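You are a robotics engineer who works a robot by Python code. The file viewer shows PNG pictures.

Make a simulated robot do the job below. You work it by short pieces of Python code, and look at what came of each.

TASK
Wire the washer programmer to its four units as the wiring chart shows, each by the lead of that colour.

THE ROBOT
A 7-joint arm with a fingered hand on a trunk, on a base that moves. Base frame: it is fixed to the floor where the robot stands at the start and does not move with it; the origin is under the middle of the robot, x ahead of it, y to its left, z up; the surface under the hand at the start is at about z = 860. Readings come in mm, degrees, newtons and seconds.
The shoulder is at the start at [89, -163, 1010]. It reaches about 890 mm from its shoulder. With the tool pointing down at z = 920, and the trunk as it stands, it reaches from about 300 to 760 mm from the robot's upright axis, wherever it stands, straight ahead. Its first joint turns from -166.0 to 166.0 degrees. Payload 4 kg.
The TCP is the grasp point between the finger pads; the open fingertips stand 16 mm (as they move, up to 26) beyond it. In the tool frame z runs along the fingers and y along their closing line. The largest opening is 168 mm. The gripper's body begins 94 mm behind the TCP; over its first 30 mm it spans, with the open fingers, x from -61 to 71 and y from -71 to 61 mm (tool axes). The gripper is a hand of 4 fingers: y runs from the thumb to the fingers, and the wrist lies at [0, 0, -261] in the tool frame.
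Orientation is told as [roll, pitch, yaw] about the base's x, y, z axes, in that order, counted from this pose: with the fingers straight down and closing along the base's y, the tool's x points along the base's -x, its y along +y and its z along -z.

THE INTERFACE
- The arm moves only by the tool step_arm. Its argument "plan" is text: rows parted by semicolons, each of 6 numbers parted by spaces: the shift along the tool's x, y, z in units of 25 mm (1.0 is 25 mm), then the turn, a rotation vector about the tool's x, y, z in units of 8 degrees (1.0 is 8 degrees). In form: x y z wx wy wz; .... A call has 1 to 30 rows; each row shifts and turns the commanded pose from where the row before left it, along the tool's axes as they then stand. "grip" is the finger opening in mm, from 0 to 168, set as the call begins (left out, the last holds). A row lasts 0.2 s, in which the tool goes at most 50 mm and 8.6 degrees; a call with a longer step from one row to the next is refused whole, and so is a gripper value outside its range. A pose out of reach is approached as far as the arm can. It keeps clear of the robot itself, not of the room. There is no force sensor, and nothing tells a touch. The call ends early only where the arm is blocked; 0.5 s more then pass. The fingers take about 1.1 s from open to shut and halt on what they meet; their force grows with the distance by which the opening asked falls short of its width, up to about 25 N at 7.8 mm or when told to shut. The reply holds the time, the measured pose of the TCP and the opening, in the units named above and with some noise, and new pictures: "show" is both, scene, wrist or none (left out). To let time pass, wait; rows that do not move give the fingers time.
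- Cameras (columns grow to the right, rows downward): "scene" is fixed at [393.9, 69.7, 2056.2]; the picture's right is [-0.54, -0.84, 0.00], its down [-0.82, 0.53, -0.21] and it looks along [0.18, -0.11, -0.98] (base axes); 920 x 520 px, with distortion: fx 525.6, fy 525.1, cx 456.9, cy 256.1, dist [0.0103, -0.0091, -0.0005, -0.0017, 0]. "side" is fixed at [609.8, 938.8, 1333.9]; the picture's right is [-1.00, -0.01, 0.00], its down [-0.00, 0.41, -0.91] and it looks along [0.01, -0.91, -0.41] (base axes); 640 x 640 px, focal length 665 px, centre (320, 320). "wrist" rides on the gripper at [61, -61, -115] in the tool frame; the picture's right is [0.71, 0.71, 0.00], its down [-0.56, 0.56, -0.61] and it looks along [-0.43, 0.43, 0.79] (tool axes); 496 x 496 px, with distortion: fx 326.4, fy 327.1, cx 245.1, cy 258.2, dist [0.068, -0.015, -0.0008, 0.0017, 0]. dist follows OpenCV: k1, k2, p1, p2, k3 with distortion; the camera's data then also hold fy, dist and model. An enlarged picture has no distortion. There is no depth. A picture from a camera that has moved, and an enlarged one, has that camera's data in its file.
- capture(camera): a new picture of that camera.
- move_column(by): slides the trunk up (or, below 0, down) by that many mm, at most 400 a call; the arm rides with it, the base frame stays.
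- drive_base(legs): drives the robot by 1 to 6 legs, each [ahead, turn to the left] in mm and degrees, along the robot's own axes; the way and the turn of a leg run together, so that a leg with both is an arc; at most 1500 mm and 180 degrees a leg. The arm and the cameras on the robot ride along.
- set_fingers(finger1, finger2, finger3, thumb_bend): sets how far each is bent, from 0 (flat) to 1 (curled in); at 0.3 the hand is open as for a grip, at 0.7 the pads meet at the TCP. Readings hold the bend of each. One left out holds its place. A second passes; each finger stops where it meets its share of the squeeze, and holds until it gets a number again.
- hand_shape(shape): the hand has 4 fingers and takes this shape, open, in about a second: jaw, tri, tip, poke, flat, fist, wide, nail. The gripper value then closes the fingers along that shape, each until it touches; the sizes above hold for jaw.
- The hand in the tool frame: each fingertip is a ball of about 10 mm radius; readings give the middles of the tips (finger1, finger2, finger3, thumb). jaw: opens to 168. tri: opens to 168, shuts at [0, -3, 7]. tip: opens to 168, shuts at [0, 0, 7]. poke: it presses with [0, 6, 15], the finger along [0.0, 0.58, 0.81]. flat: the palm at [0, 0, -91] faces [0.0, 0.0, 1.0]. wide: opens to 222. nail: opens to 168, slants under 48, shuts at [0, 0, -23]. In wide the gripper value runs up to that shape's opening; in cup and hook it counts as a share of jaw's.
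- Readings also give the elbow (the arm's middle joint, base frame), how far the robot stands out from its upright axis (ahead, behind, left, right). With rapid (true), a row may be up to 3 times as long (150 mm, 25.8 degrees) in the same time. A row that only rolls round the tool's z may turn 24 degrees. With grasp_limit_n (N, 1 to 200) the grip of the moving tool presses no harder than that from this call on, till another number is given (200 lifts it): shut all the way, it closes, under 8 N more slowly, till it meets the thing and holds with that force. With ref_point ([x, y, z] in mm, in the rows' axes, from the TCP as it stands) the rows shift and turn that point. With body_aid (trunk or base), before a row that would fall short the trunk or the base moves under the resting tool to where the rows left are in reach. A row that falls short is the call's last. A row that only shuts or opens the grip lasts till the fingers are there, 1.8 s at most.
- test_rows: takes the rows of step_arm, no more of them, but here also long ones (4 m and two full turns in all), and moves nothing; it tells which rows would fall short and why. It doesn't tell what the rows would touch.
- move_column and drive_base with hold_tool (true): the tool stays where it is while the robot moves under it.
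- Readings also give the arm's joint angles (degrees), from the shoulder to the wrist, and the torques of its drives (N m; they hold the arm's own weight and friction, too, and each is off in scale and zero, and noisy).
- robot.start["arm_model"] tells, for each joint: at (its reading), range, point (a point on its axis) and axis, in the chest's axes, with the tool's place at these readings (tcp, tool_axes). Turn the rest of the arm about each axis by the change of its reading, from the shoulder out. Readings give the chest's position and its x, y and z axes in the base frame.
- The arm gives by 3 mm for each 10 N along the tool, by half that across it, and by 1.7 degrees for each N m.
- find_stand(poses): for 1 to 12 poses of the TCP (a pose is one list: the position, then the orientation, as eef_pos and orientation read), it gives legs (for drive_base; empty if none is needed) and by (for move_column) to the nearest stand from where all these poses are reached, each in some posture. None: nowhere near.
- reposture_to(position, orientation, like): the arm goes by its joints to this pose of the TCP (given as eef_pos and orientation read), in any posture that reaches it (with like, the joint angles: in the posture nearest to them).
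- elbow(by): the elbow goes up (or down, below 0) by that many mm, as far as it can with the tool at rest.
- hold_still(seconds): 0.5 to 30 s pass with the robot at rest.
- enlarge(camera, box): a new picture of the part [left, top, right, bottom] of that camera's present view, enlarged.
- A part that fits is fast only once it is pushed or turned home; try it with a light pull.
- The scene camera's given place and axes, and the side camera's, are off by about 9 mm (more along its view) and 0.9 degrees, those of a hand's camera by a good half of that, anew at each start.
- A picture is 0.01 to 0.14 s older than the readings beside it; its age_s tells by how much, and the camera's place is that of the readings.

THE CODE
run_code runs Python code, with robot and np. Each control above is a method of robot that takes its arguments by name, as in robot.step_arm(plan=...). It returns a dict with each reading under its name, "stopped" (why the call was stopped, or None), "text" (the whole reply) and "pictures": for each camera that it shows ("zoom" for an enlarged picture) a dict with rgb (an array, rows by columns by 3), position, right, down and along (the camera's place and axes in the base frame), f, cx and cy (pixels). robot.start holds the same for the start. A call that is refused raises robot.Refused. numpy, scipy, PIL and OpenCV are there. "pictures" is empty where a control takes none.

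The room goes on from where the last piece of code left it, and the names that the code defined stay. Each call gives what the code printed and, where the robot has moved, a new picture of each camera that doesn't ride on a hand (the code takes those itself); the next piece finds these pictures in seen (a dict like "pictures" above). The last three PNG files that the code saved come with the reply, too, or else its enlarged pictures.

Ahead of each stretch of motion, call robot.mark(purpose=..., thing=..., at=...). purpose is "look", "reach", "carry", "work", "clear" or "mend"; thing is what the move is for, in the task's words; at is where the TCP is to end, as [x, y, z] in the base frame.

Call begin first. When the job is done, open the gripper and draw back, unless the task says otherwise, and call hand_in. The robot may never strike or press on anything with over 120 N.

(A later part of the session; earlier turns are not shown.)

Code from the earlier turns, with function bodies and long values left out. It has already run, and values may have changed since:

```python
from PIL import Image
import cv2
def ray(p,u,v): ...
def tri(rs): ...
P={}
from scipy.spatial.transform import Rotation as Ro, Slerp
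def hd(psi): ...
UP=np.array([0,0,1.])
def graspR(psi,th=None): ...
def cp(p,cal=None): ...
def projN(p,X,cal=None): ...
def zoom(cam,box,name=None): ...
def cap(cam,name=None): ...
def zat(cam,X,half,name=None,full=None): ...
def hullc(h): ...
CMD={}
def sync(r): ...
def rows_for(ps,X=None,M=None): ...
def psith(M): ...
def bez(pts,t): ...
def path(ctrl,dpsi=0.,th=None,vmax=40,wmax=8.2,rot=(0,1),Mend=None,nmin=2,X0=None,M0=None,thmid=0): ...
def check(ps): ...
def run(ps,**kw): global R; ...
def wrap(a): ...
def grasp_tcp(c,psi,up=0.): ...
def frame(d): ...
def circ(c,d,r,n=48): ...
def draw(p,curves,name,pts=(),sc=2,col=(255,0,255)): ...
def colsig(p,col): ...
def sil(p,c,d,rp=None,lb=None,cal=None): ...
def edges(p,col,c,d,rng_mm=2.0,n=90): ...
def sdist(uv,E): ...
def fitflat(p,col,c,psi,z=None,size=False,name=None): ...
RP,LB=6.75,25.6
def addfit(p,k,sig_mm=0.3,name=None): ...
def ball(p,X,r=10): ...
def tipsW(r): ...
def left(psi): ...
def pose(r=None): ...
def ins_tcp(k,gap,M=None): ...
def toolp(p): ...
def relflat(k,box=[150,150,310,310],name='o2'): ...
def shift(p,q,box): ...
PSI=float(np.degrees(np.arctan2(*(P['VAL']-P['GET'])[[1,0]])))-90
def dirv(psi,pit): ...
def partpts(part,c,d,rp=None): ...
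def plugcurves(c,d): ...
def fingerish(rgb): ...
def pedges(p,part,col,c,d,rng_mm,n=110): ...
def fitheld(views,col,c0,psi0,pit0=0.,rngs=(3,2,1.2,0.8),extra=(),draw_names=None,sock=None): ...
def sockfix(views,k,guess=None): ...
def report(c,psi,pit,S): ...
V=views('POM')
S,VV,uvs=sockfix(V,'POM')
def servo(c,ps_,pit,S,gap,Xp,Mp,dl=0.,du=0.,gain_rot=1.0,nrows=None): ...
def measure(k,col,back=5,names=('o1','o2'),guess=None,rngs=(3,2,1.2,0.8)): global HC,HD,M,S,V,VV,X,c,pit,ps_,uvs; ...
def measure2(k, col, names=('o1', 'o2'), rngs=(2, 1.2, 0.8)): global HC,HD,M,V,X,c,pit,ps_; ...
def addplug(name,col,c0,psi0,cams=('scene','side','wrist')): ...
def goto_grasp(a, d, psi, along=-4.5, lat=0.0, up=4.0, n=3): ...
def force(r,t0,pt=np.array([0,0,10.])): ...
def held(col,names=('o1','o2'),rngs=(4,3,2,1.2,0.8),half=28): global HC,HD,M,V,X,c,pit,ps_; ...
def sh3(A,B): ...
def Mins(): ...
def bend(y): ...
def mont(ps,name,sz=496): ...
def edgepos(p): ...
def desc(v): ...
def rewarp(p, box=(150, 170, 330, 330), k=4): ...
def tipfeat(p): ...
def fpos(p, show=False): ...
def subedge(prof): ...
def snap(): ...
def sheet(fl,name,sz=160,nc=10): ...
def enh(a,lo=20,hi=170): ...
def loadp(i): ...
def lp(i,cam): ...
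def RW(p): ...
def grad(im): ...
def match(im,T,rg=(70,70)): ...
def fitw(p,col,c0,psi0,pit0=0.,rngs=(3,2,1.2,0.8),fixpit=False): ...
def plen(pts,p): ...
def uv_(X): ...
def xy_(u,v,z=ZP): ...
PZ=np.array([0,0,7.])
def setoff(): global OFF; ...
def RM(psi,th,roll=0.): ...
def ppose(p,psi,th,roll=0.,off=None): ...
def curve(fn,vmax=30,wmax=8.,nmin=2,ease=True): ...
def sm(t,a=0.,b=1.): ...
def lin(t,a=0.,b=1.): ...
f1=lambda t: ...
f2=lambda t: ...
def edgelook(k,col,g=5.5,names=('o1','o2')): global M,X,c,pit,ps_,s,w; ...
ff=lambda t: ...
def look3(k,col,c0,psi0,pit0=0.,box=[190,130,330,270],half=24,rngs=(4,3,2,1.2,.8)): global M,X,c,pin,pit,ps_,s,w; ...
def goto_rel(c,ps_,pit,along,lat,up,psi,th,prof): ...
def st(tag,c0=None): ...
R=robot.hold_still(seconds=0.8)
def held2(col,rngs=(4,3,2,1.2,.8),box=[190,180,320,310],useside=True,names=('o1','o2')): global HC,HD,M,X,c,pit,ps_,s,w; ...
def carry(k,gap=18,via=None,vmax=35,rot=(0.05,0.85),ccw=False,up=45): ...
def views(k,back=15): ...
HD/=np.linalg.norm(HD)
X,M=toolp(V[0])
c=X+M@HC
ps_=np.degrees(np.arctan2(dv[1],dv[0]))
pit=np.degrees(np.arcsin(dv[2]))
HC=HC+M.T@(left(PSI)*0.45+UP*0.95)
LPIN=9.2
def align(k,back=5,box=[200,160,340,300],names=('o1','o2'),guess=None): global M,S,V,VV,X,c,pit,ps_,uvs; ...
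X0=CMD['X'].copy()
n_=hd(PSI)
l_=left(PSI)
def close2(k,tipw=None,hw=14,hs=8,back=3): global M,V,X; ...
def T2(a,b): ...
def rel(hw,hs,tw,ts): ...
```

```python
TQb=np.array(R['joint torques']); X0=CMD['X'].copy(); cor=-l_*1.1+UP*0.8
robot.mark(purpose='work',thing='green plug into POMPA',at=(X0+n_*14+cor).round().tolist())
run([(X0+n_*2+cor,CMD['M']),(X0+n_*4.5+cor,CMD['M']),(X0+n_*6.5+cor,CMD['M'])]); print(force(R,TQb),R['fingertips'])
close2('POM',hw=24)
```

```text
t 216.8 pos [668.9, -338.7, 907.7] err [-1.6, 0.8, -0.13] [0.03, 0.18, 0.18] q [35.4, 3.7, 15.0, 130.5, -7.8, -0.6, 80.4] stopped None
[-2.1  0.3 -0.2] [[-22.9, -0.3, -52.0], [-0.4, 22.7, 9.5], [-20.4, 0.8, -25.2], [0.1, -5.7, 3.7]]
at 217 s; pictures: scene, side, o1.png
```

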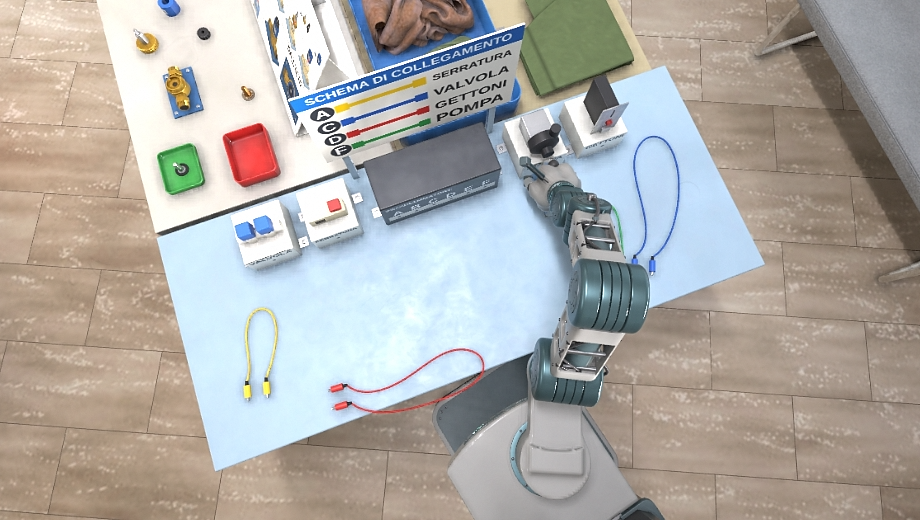

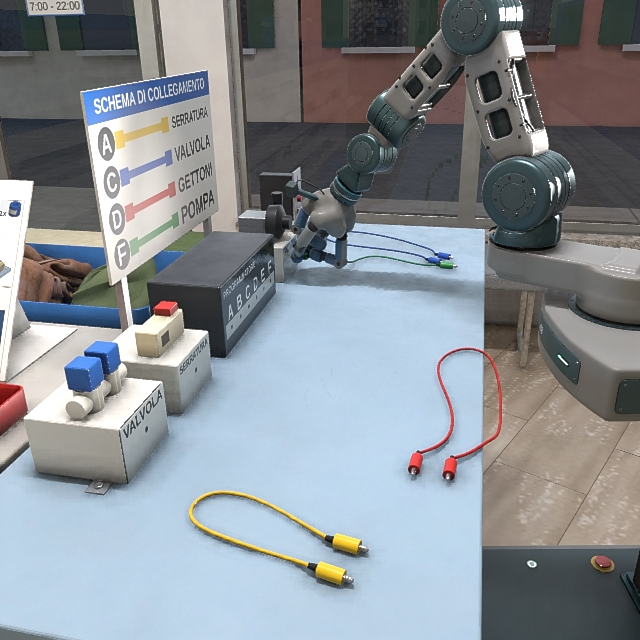

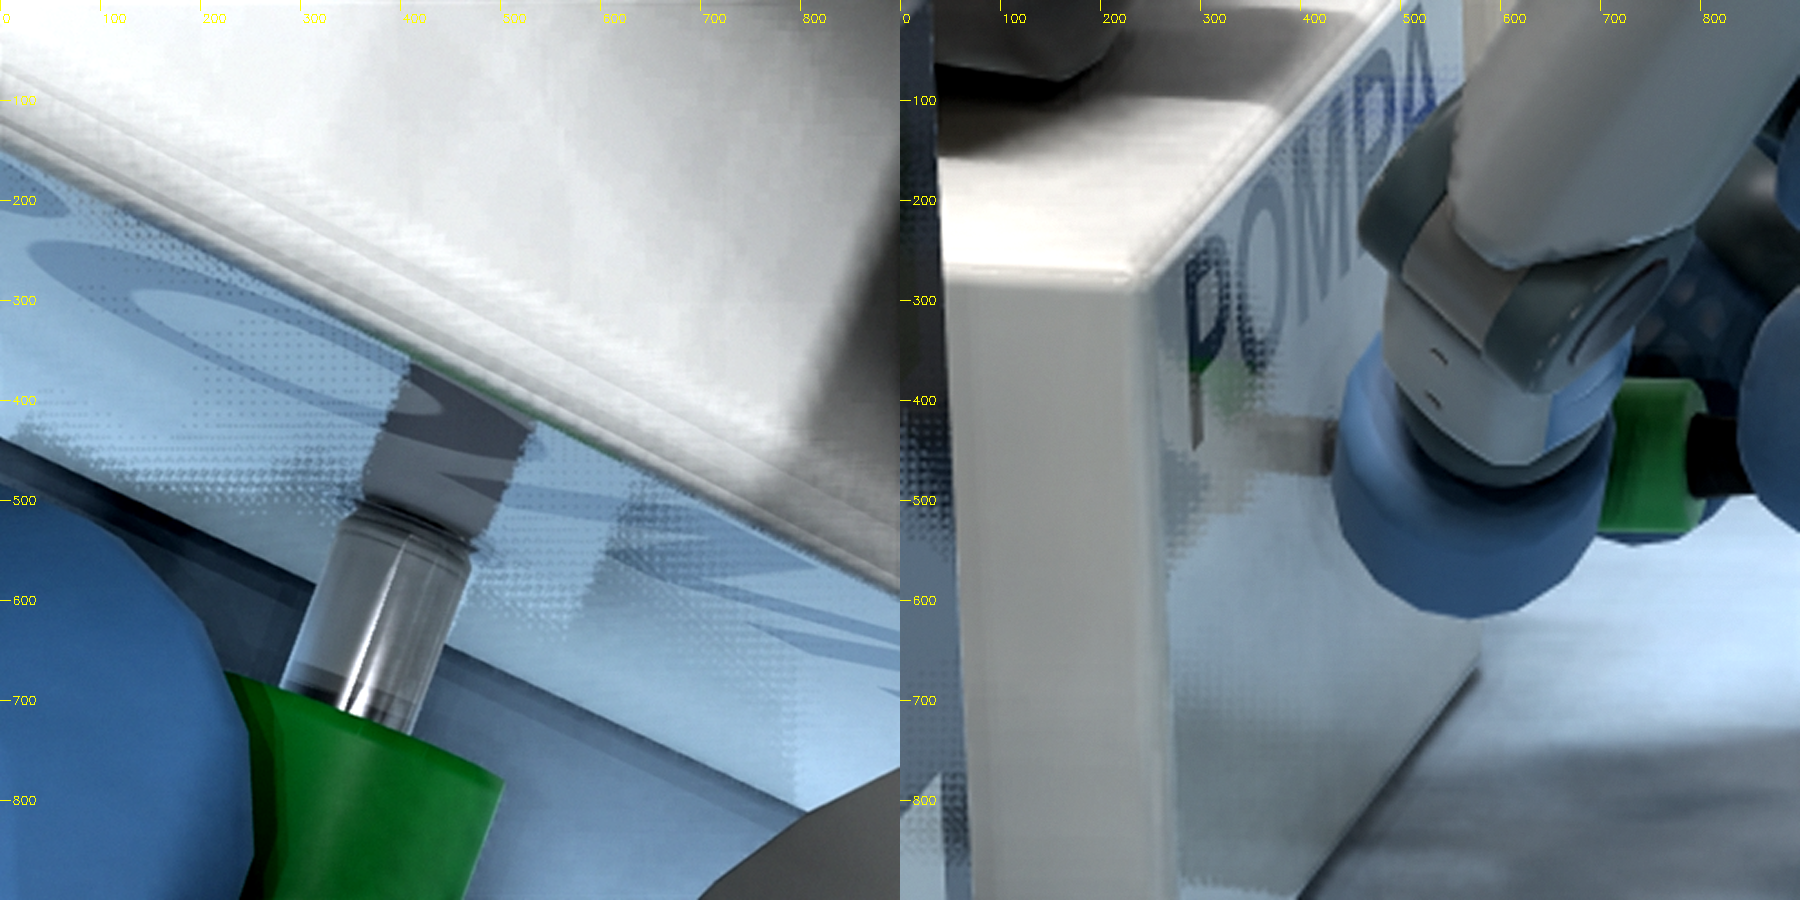

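```python
run([(X0+n_*9+cor,CMD['M']),(X0+n_*11.5+cor,CMD['M'])]); print(force(R,TQb),R['fingertips'])
close2('POM',hw=34)
```

```text
t 217.4 pos [670.5, -339.4, 906.8] err [-4.89, 1.18, -1.03] [0.03, 0.18, -0.02] q [35.2, 3.7, 15.5, 129.7, -7.7, -0.2, 80.7] stopped None
[-5.9  0.8  0.6] [[-22.9, -0.3, -52.0], [-0.4, 22.7, 9.5], [-20.4, 0.8, -25.2], [-0.3, -3.8, 3.8]]
at 217 s; pictures: scene, side, o1.png
```

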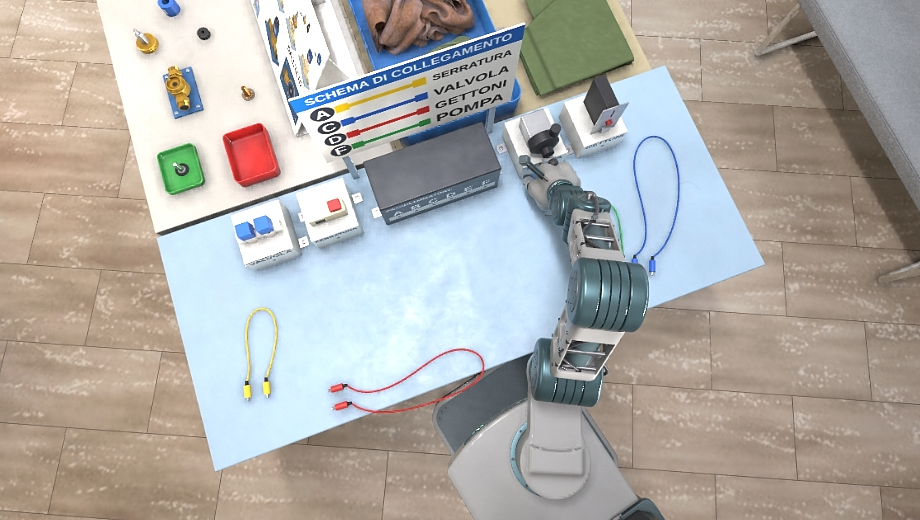

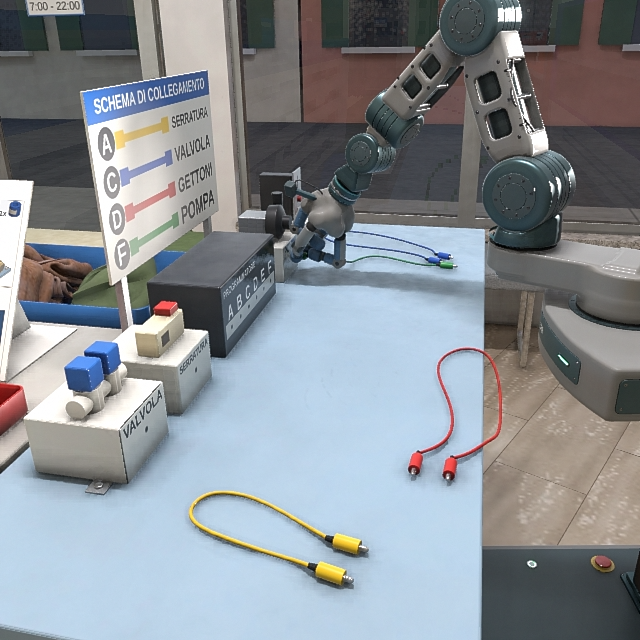

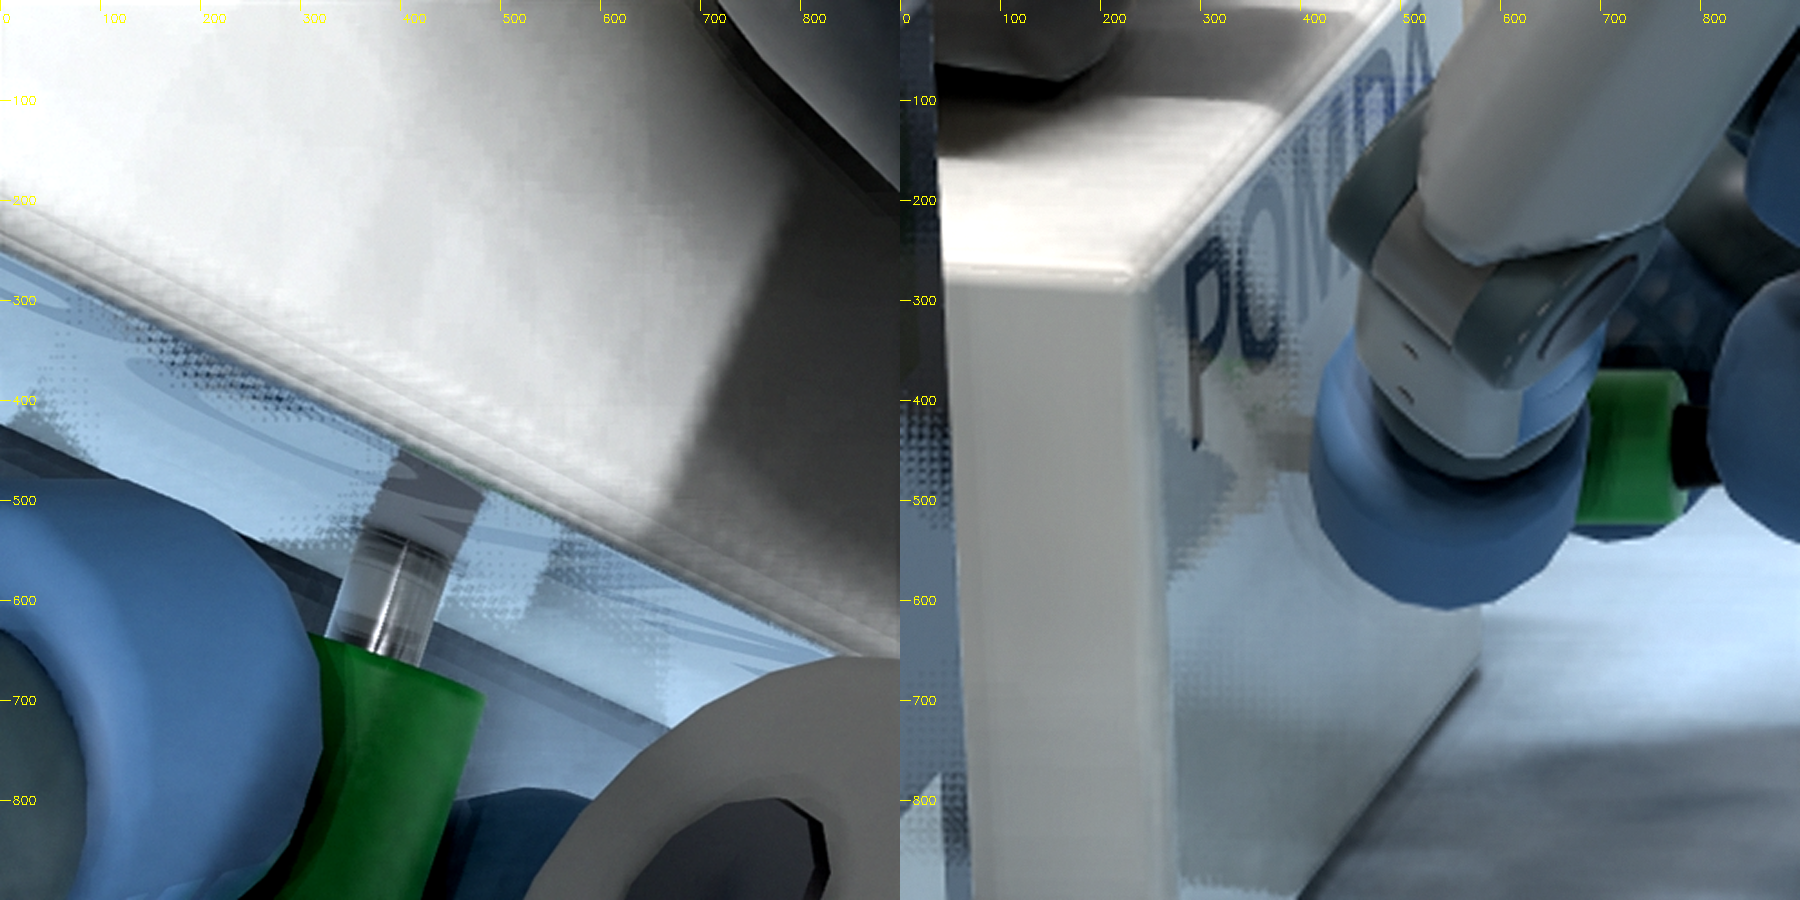

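```python
run([(X0+n_*13.5+cor,CMD['M']),(X0+n_*15+cor,CMD['M'])]); print(force(R,TQb),R['fingertips'])
close2('POM',hw=34)
```

```text
t 218.2 pos [673.8, -341.7, 908.5] err [-5.0, -0.37, 0.67] [-0.16, 0.16, -0.03] q [35.1, 3.8, 16.0, 128.9, -7.5, -0.1, 80.9] stopped None
[-6.2 -1.4  0.1] [[-23.5, -0.5, -53.4], [-0.1, 20.2, 9.5], [-20.4, 0.8, -25.2], [0.5, -10.2, 5.7]]
at 218 s; pictures: scene, side, o1.png
```

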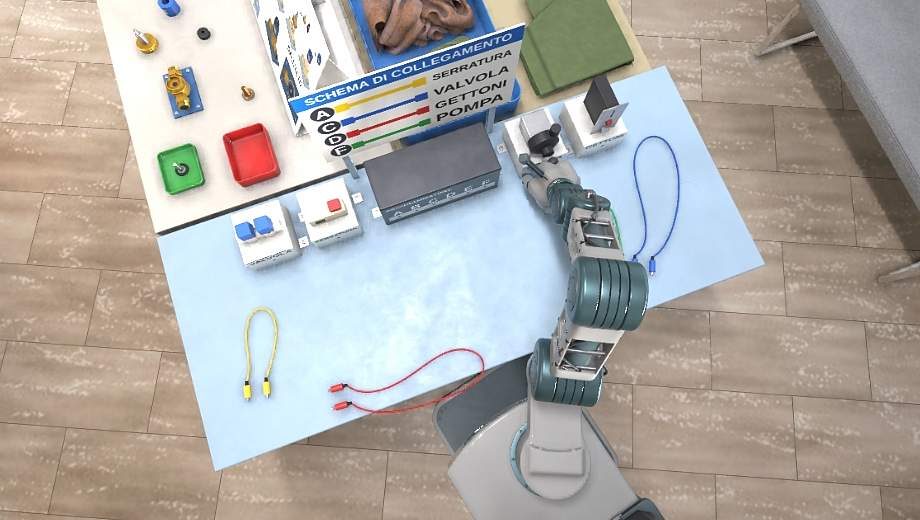

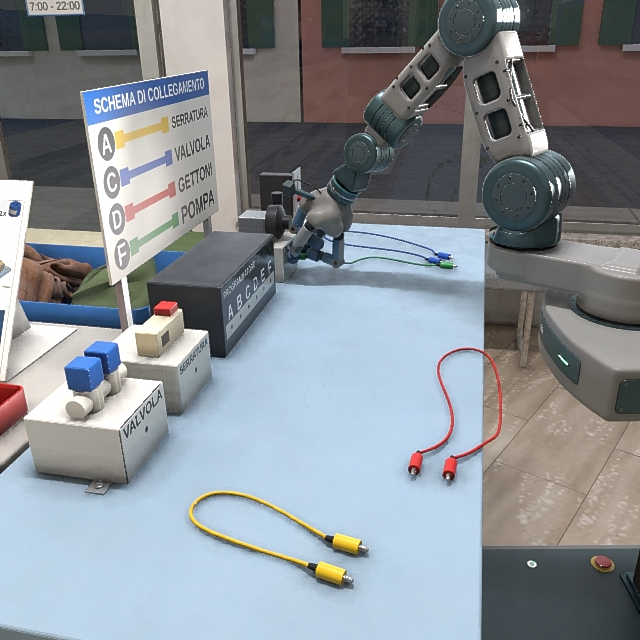

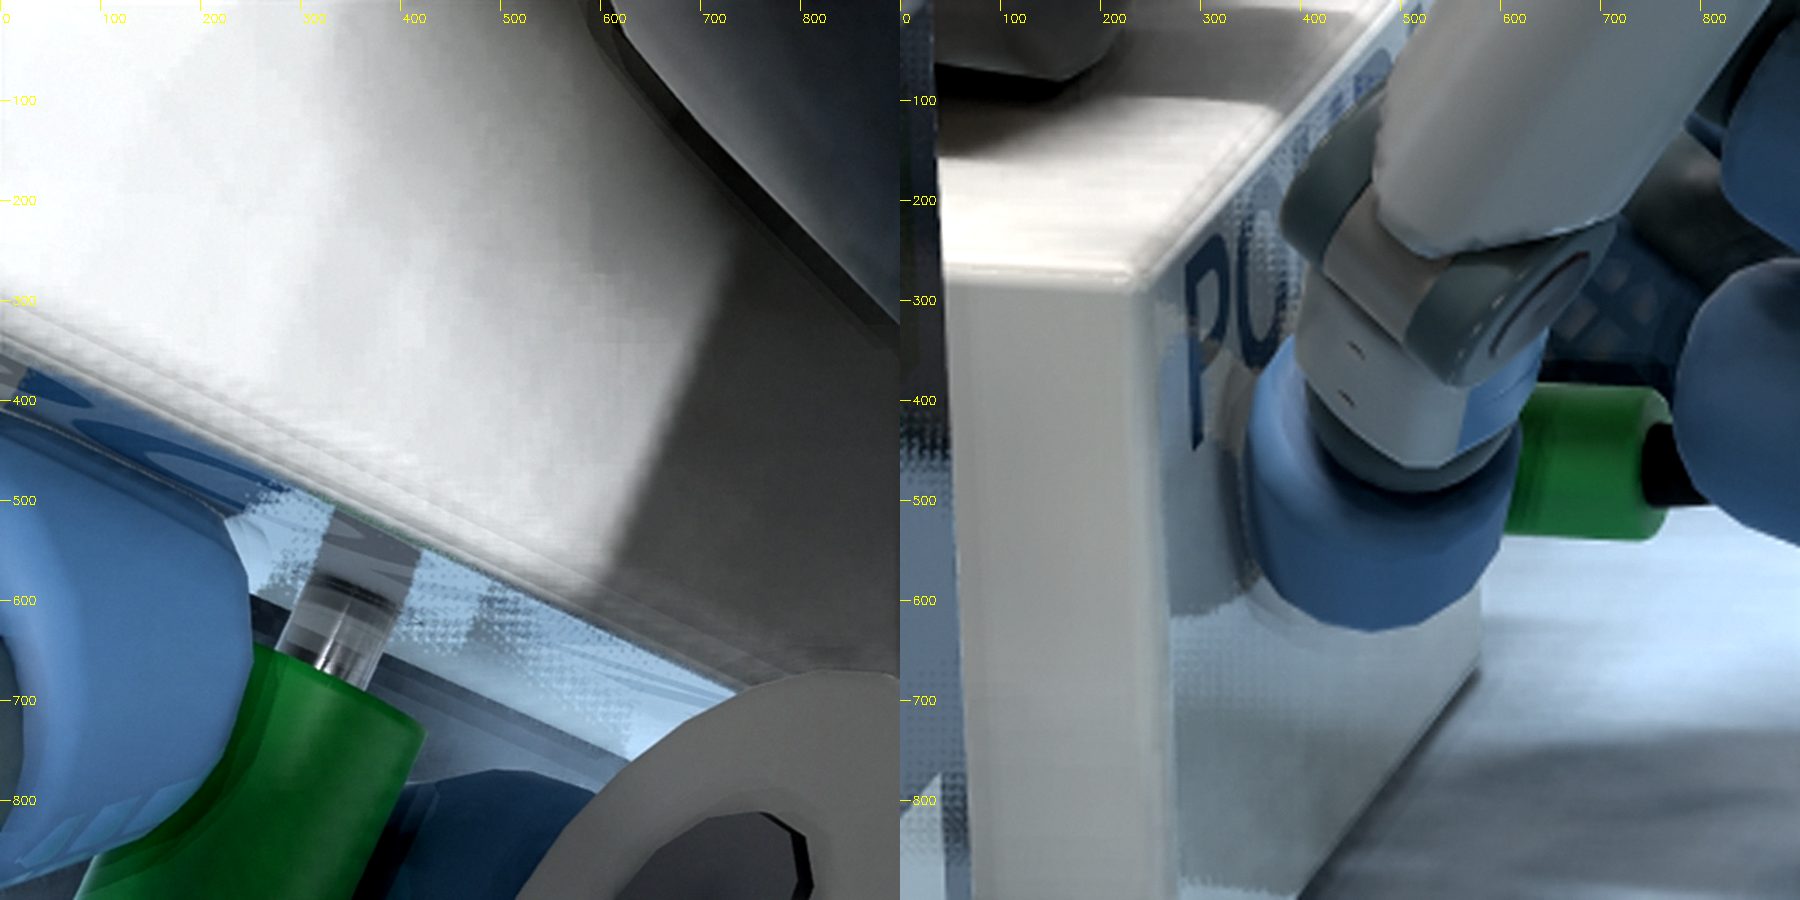

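```python
run([(X0+n_*11.8+cor,CMD['M'])]); print(force(R,TQb),R['fingertips'])
R=robot.set_fingers(finger2=bend(23.5),thumb_bend=bend(19)); print(force(R,TQb),R['fingertips'])
close2('POM',hw=50,back=15)
```

```text
t 219.0 pos [673.1, -342.3, 907.0] err [-2.58, -1.66, -0.83] [-0.18, -0.05, -0.07] q [35.2, 3.8, 15.8, 129.4, -7.8, -0.6, 80.7] stopped None
[-0.5 -1.6 -0.5] [[-23.0, -0.3, -52.1], [-0.1, 20.2, 9.5], [-20.4, 0.8, -25.2], [-0.4, -9.4, 5.7]]
[-0.7 -0.4 -0.7] [[-24.1, 0.6, -52.0], [0.5, 28.0, 10.5], [-20.4, 0.8, -25.2], [0.1, -16.0, 4.3]]
at 220 s; pictures: scene, side, o1.png
```

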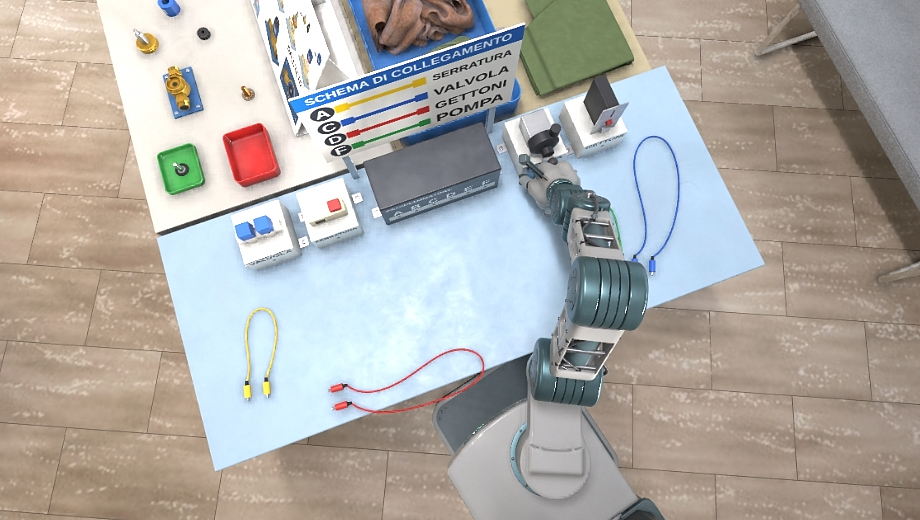

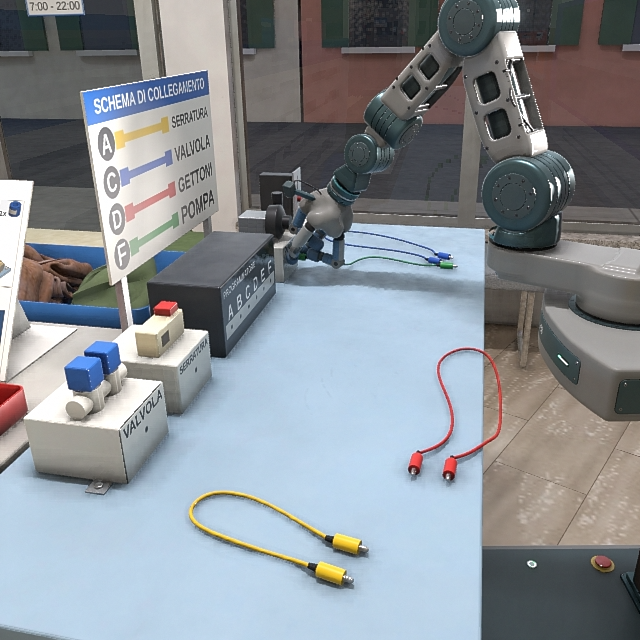

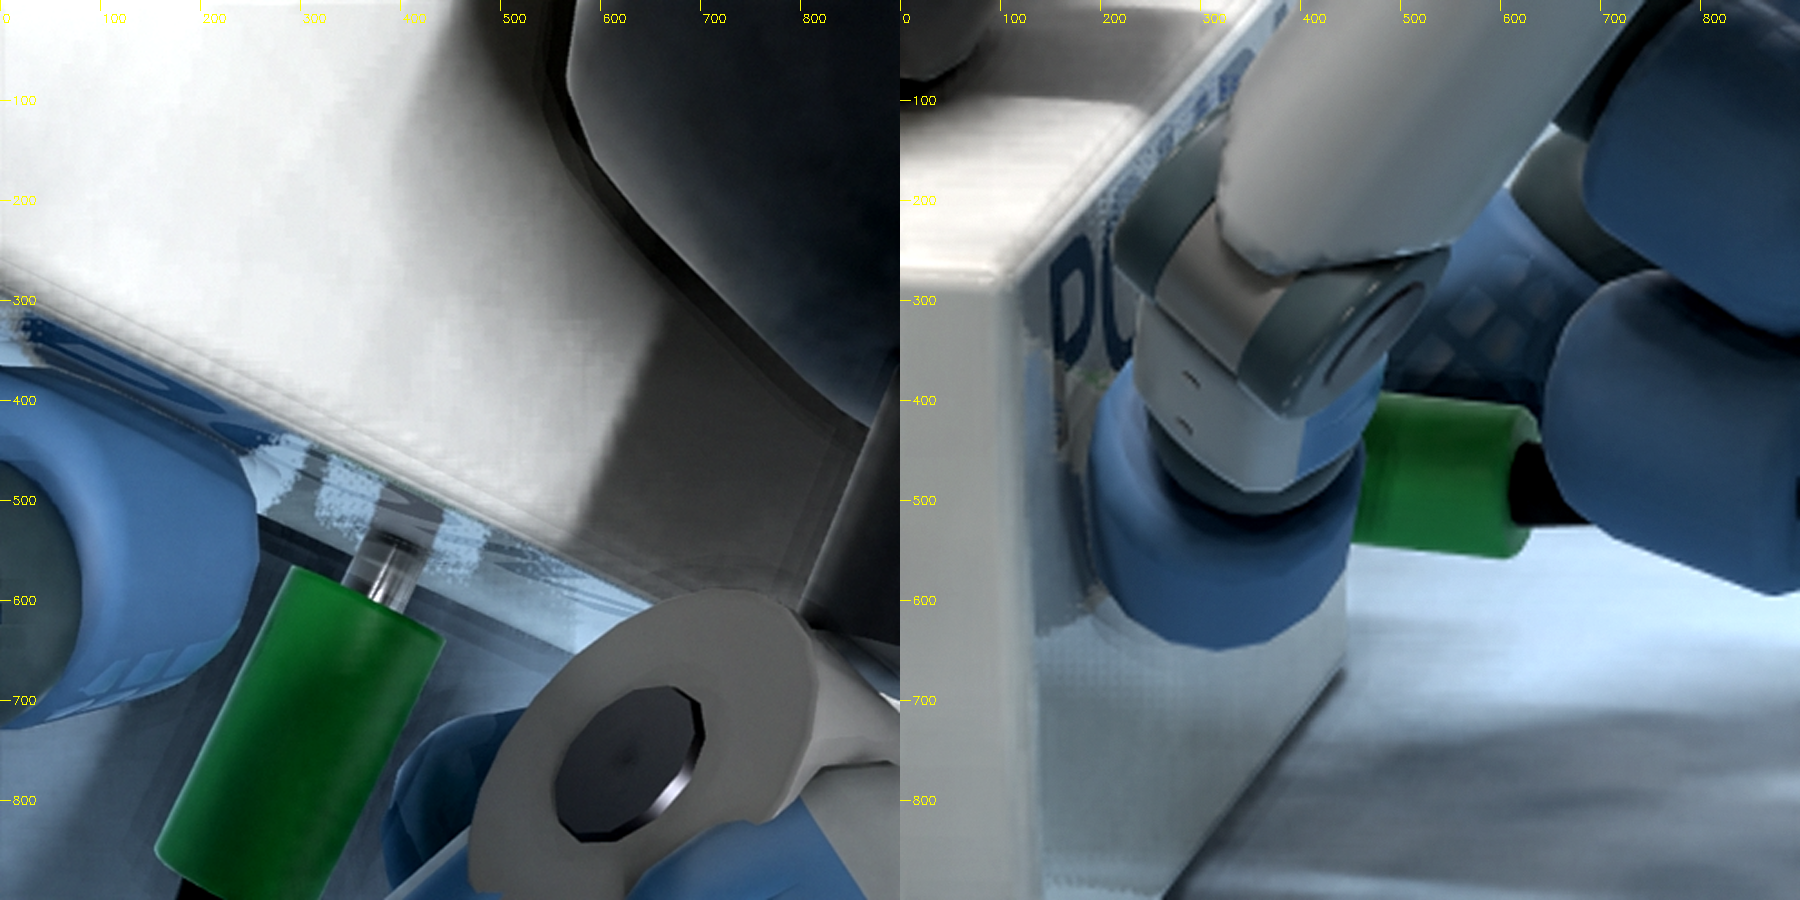

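```python
P['POM']=np.array([687.7,-353.0,902.3]); Sx=P['POM']
print(setoff()); X,M=toolp(cap('wrist')); pin=X+M@PZ; d=pin-Sx; print(d@n_,d@l_,d[2],psith(M))
OFF=np.array([0.8,0.3,-0.3]); pc=CMD['X']+CMD['M']@PZ-OFF; pe=Sx-n_*41-UP*2.0; h0,t0=psith(CMD['M'])
sl=Slerp([0,1],Ro.from_matrix([CMD['M'],graspR(PSI,32)]))
def ff(t):
    d=pe-pc; al=(d@n_)*n_; Mi=sl(sm(t,0.05,1)).as_matrix(); return (pc+al*t+(d-al)*sm(t,0.3,1)+OFF-Mi@PZ,Mi)
ps=curve(ff,vmax=9,wmax=5)
robot.mark(purpose='reach',thing='rear of the green plug',at=ps[-1][0].round().tolist())
run(ps); print(R['fingertips'])
def look4(k,col,out,ps0=None,pit0=0.,box=[190,130,330,270],rngs=(4,3,2,1.2,.8)):
    look3(k,col,P[k]-n_*(LB/2+out),PSI if ps0 is None else ps0,pit0,box=box,rngs=rngs)
    f=c+dirv(ps_,pit)*LB/2; print('front face gap %.1f'%((P[k]-f)@n_))
look4('POM','g',4.7,pit0=3)
```

```text
[ 2.13 -0.2  -0.08]
-12.54264791402126 8.280284512179929 -0.07058705832537271 (np.float64(-26.905101078086226), np.float64(35.7867132521996))
t 221.8 pos [643.9, -342.5, 905.3] err [-0.94, 0.59, -0.64] [-0.31, 0.17, -0.2] q [43.3, 1.8, 15.3, 128.3, -16.4, 8.2, 64.0] stopped None
[[-24.2, 0.0, -52.8], [-0.4, 23.4, 7.4], [-20.4, 0.8, -25.2], [0.5, -19.7, 7.6]]
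edges [('wrist', 'body', 110), ('wrist', 'boot', 38), ('side', 'body', 80), ('side', 'boot', 7)] med res 0.042 rp 6.66
c [ 670.47 -349.03  901.37] uv [369.32 401.68] psi -16.2 pit 1.4 pinch along -23.5 left -3.1 up -0.6 pinch uv [345.68 400.18] z 37.7 [-0.4, 23.4, 7.4] [0.5, -19.7, 7.6]
front face gap 4.9
at 222 s; pictures: scene, side, o1.png, o2.png
```

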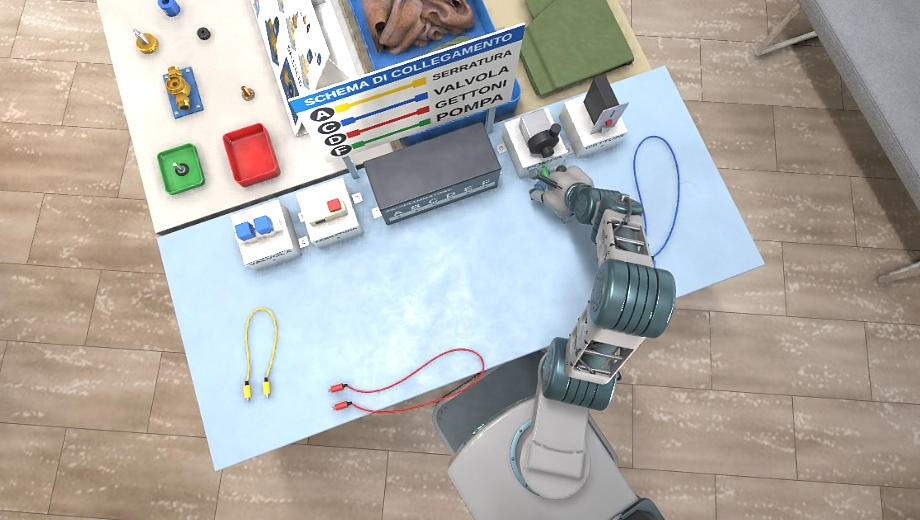

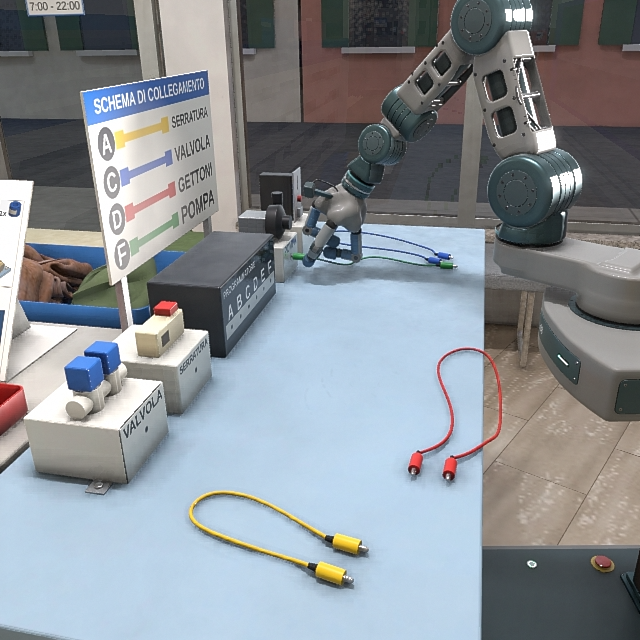

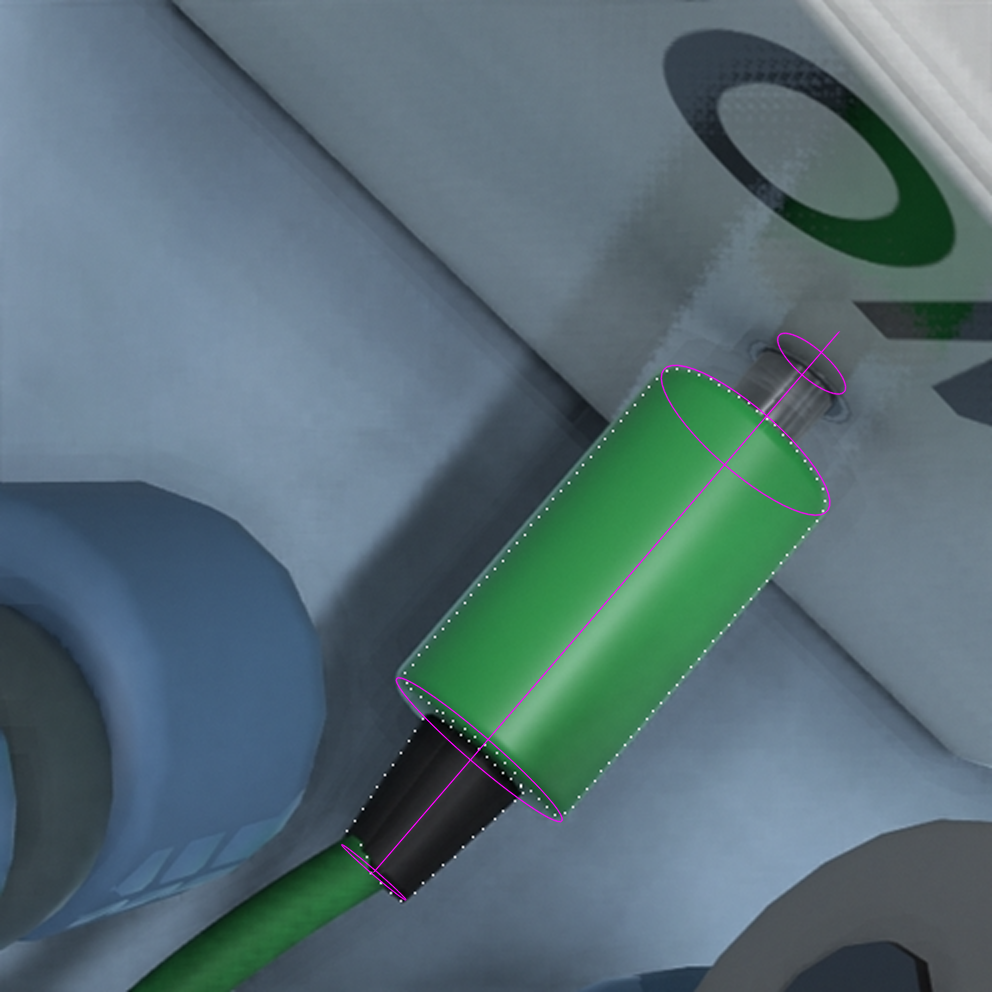

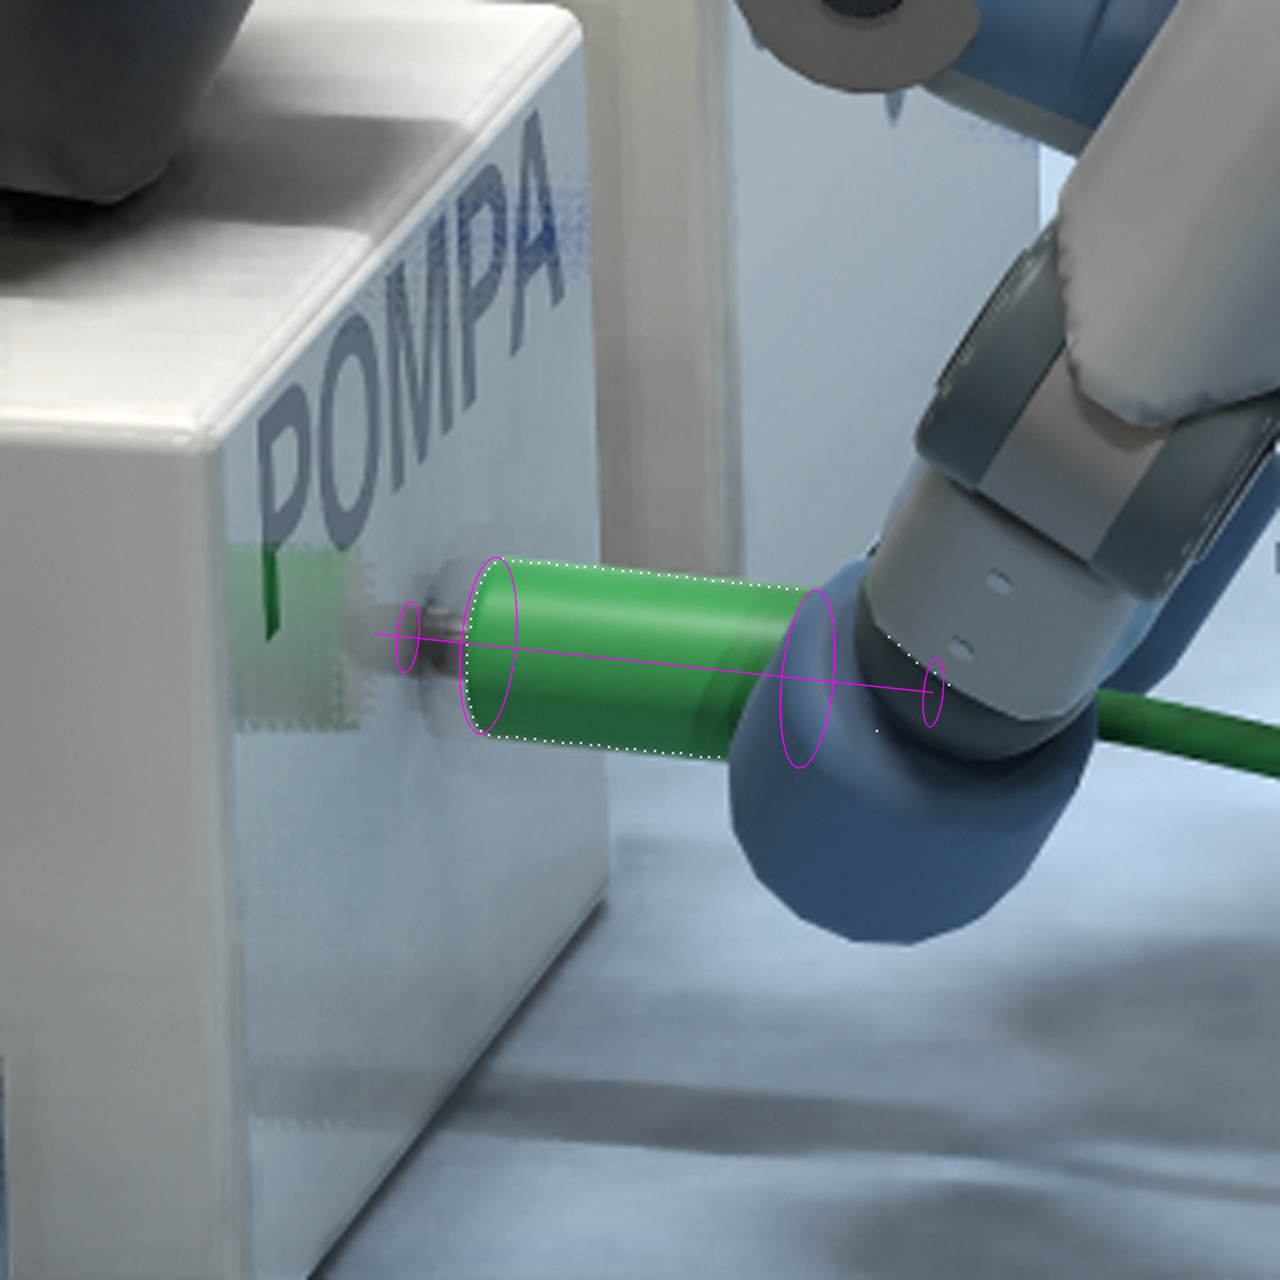

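```python
R=robot.set_fingers(finger2=bend(11.3),thumb_bend=bend(11.3)); print(R['fingertips']); TQb=np.array(R['joint torques'])
seq=[];seqs=[]
def st2(tag,k):
    w=zoom('wrist',[190,140,340,290]); s=zat('side',P[k]-n_*18,24); seq.append(w); seqs.append(s); X,M=toolp(w); d=X+M@PZ-P[k]
    print(tag,R['clock'],'pinch rel socket %.1f %.1f %.1f'%(d@n_,d@l_,d[2]),R['fingertips'][1],R['fingertips'][3],force(R,TQb))
st2('fork','POM')
X0=CMD['X'].copy(); cor=l_*1.0+UP*0.7
robot.mark(purpose='work',thing='green plug into POMPA',at=(X0+n_*12+cor).round().tolist())
run([(X0+n_*3+cor,CMD['M']),(X0+n_*6+cor,CMD['M']),(X0+n_*8.5+cor,CMD['M'])]); st2('push','POM')
mont(seq,'w',640); mont(seqs,'s',640)
```

```text
[[-24.2, 0.0, -52.8], [-0.5, 19.3, 6.8], [-20.4, 0.8, -25.2], [0.7, -12.3, 6.9]]
fork 223.1 pinch rel socket -41.2 -1.5 -2.2 [-0.5, 19.3, 6.8] [0.7, -12.3, 6.9] [0. 0. 0.]
t 225.3 pos [649.3, -344.9, 905.4] err [-4.05, -0.96, -1.24] [-0.08, 0.43, 0.11] q [43.0, 1.7, 16.2, 126.5, -16.4, 9.4, 64.3] stopped None
push 225.3 pinch rel socket -35.3 -0.7 -0.6 [0.0, 11.8, 6.9] [0.7, -12.3, 6.9] [-6.6 -0.3  0.4]
at 225 s; pictures: scene, side, w.png, s.png
```

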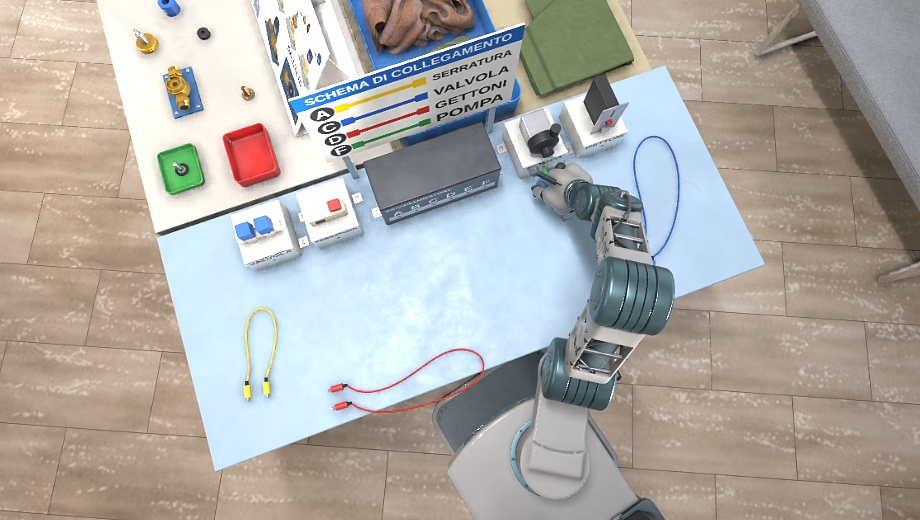

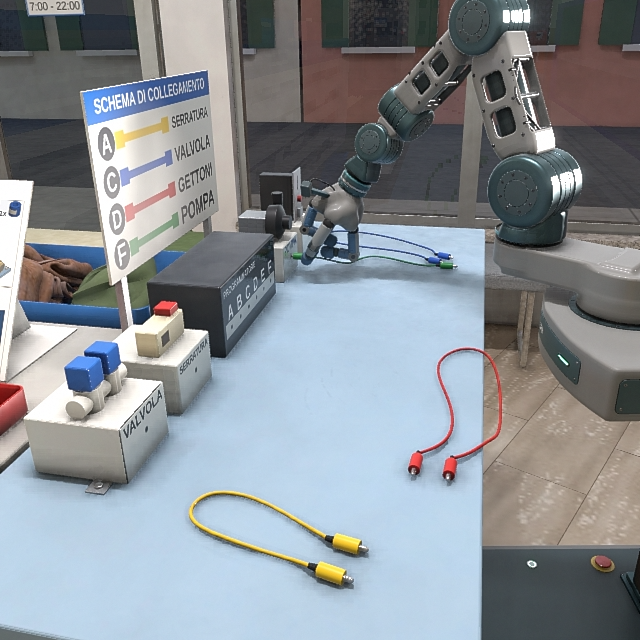

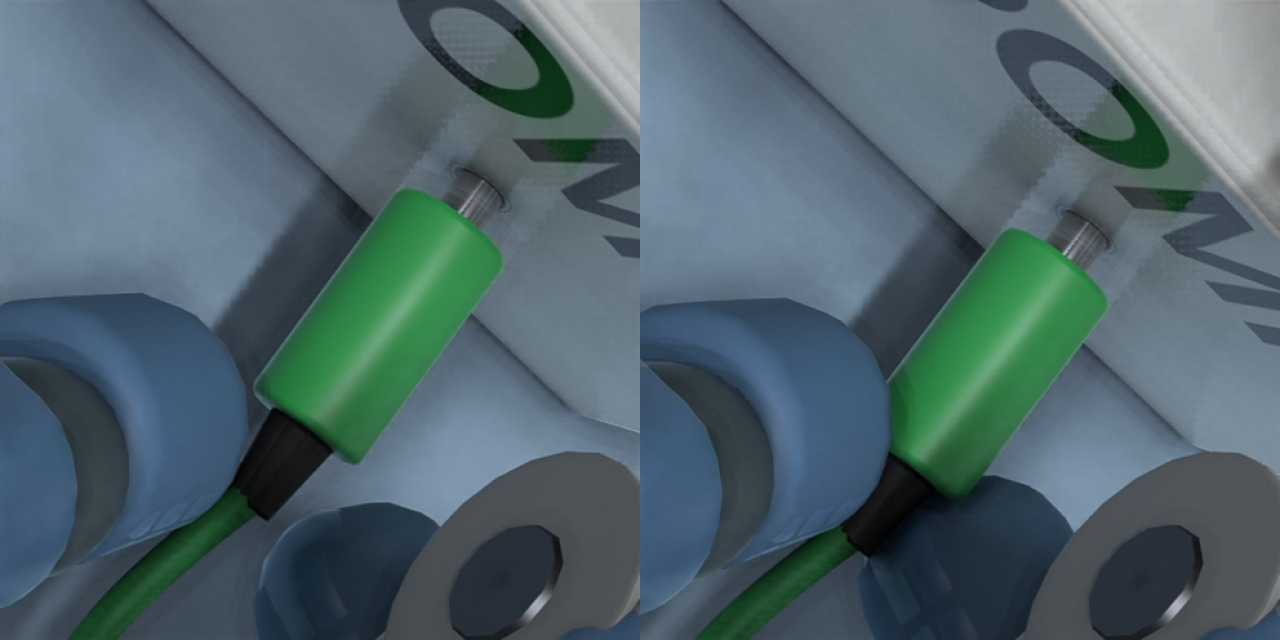

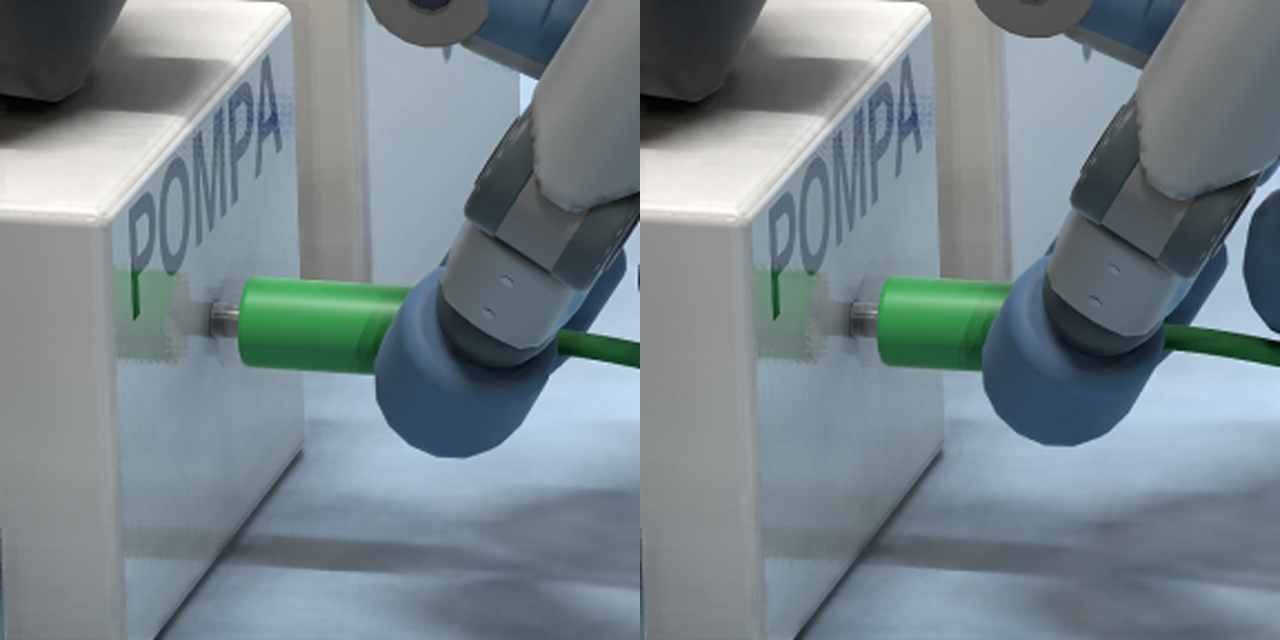

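```python
run([(X0+n_*11+cor,CMD['M']),(X0+n_*13+cor,CMD['M'])]); st2('push','POM')
mont(seq[-2:],'w',640); mont(seqs[-2:],'s',640)
```

```text
t 226.3 pos [650.3, -345.0, 905.8] err [-7.45, -0.09, -0.84] [-0.04, 0.62, 0.01] q [42.7, 1.8, 16.6, 125.8, -16.2, 9.8, 64.6] stopped None
push 226.3 pinch rel socket -33.4 -0.1 -1.0 [0.0, 11.8, 6.9] [0.7, -12.3, 6.9] [-11.4  -0.8   0.1]
at 226 s; pictures: scene, side, w.png, s.png
```

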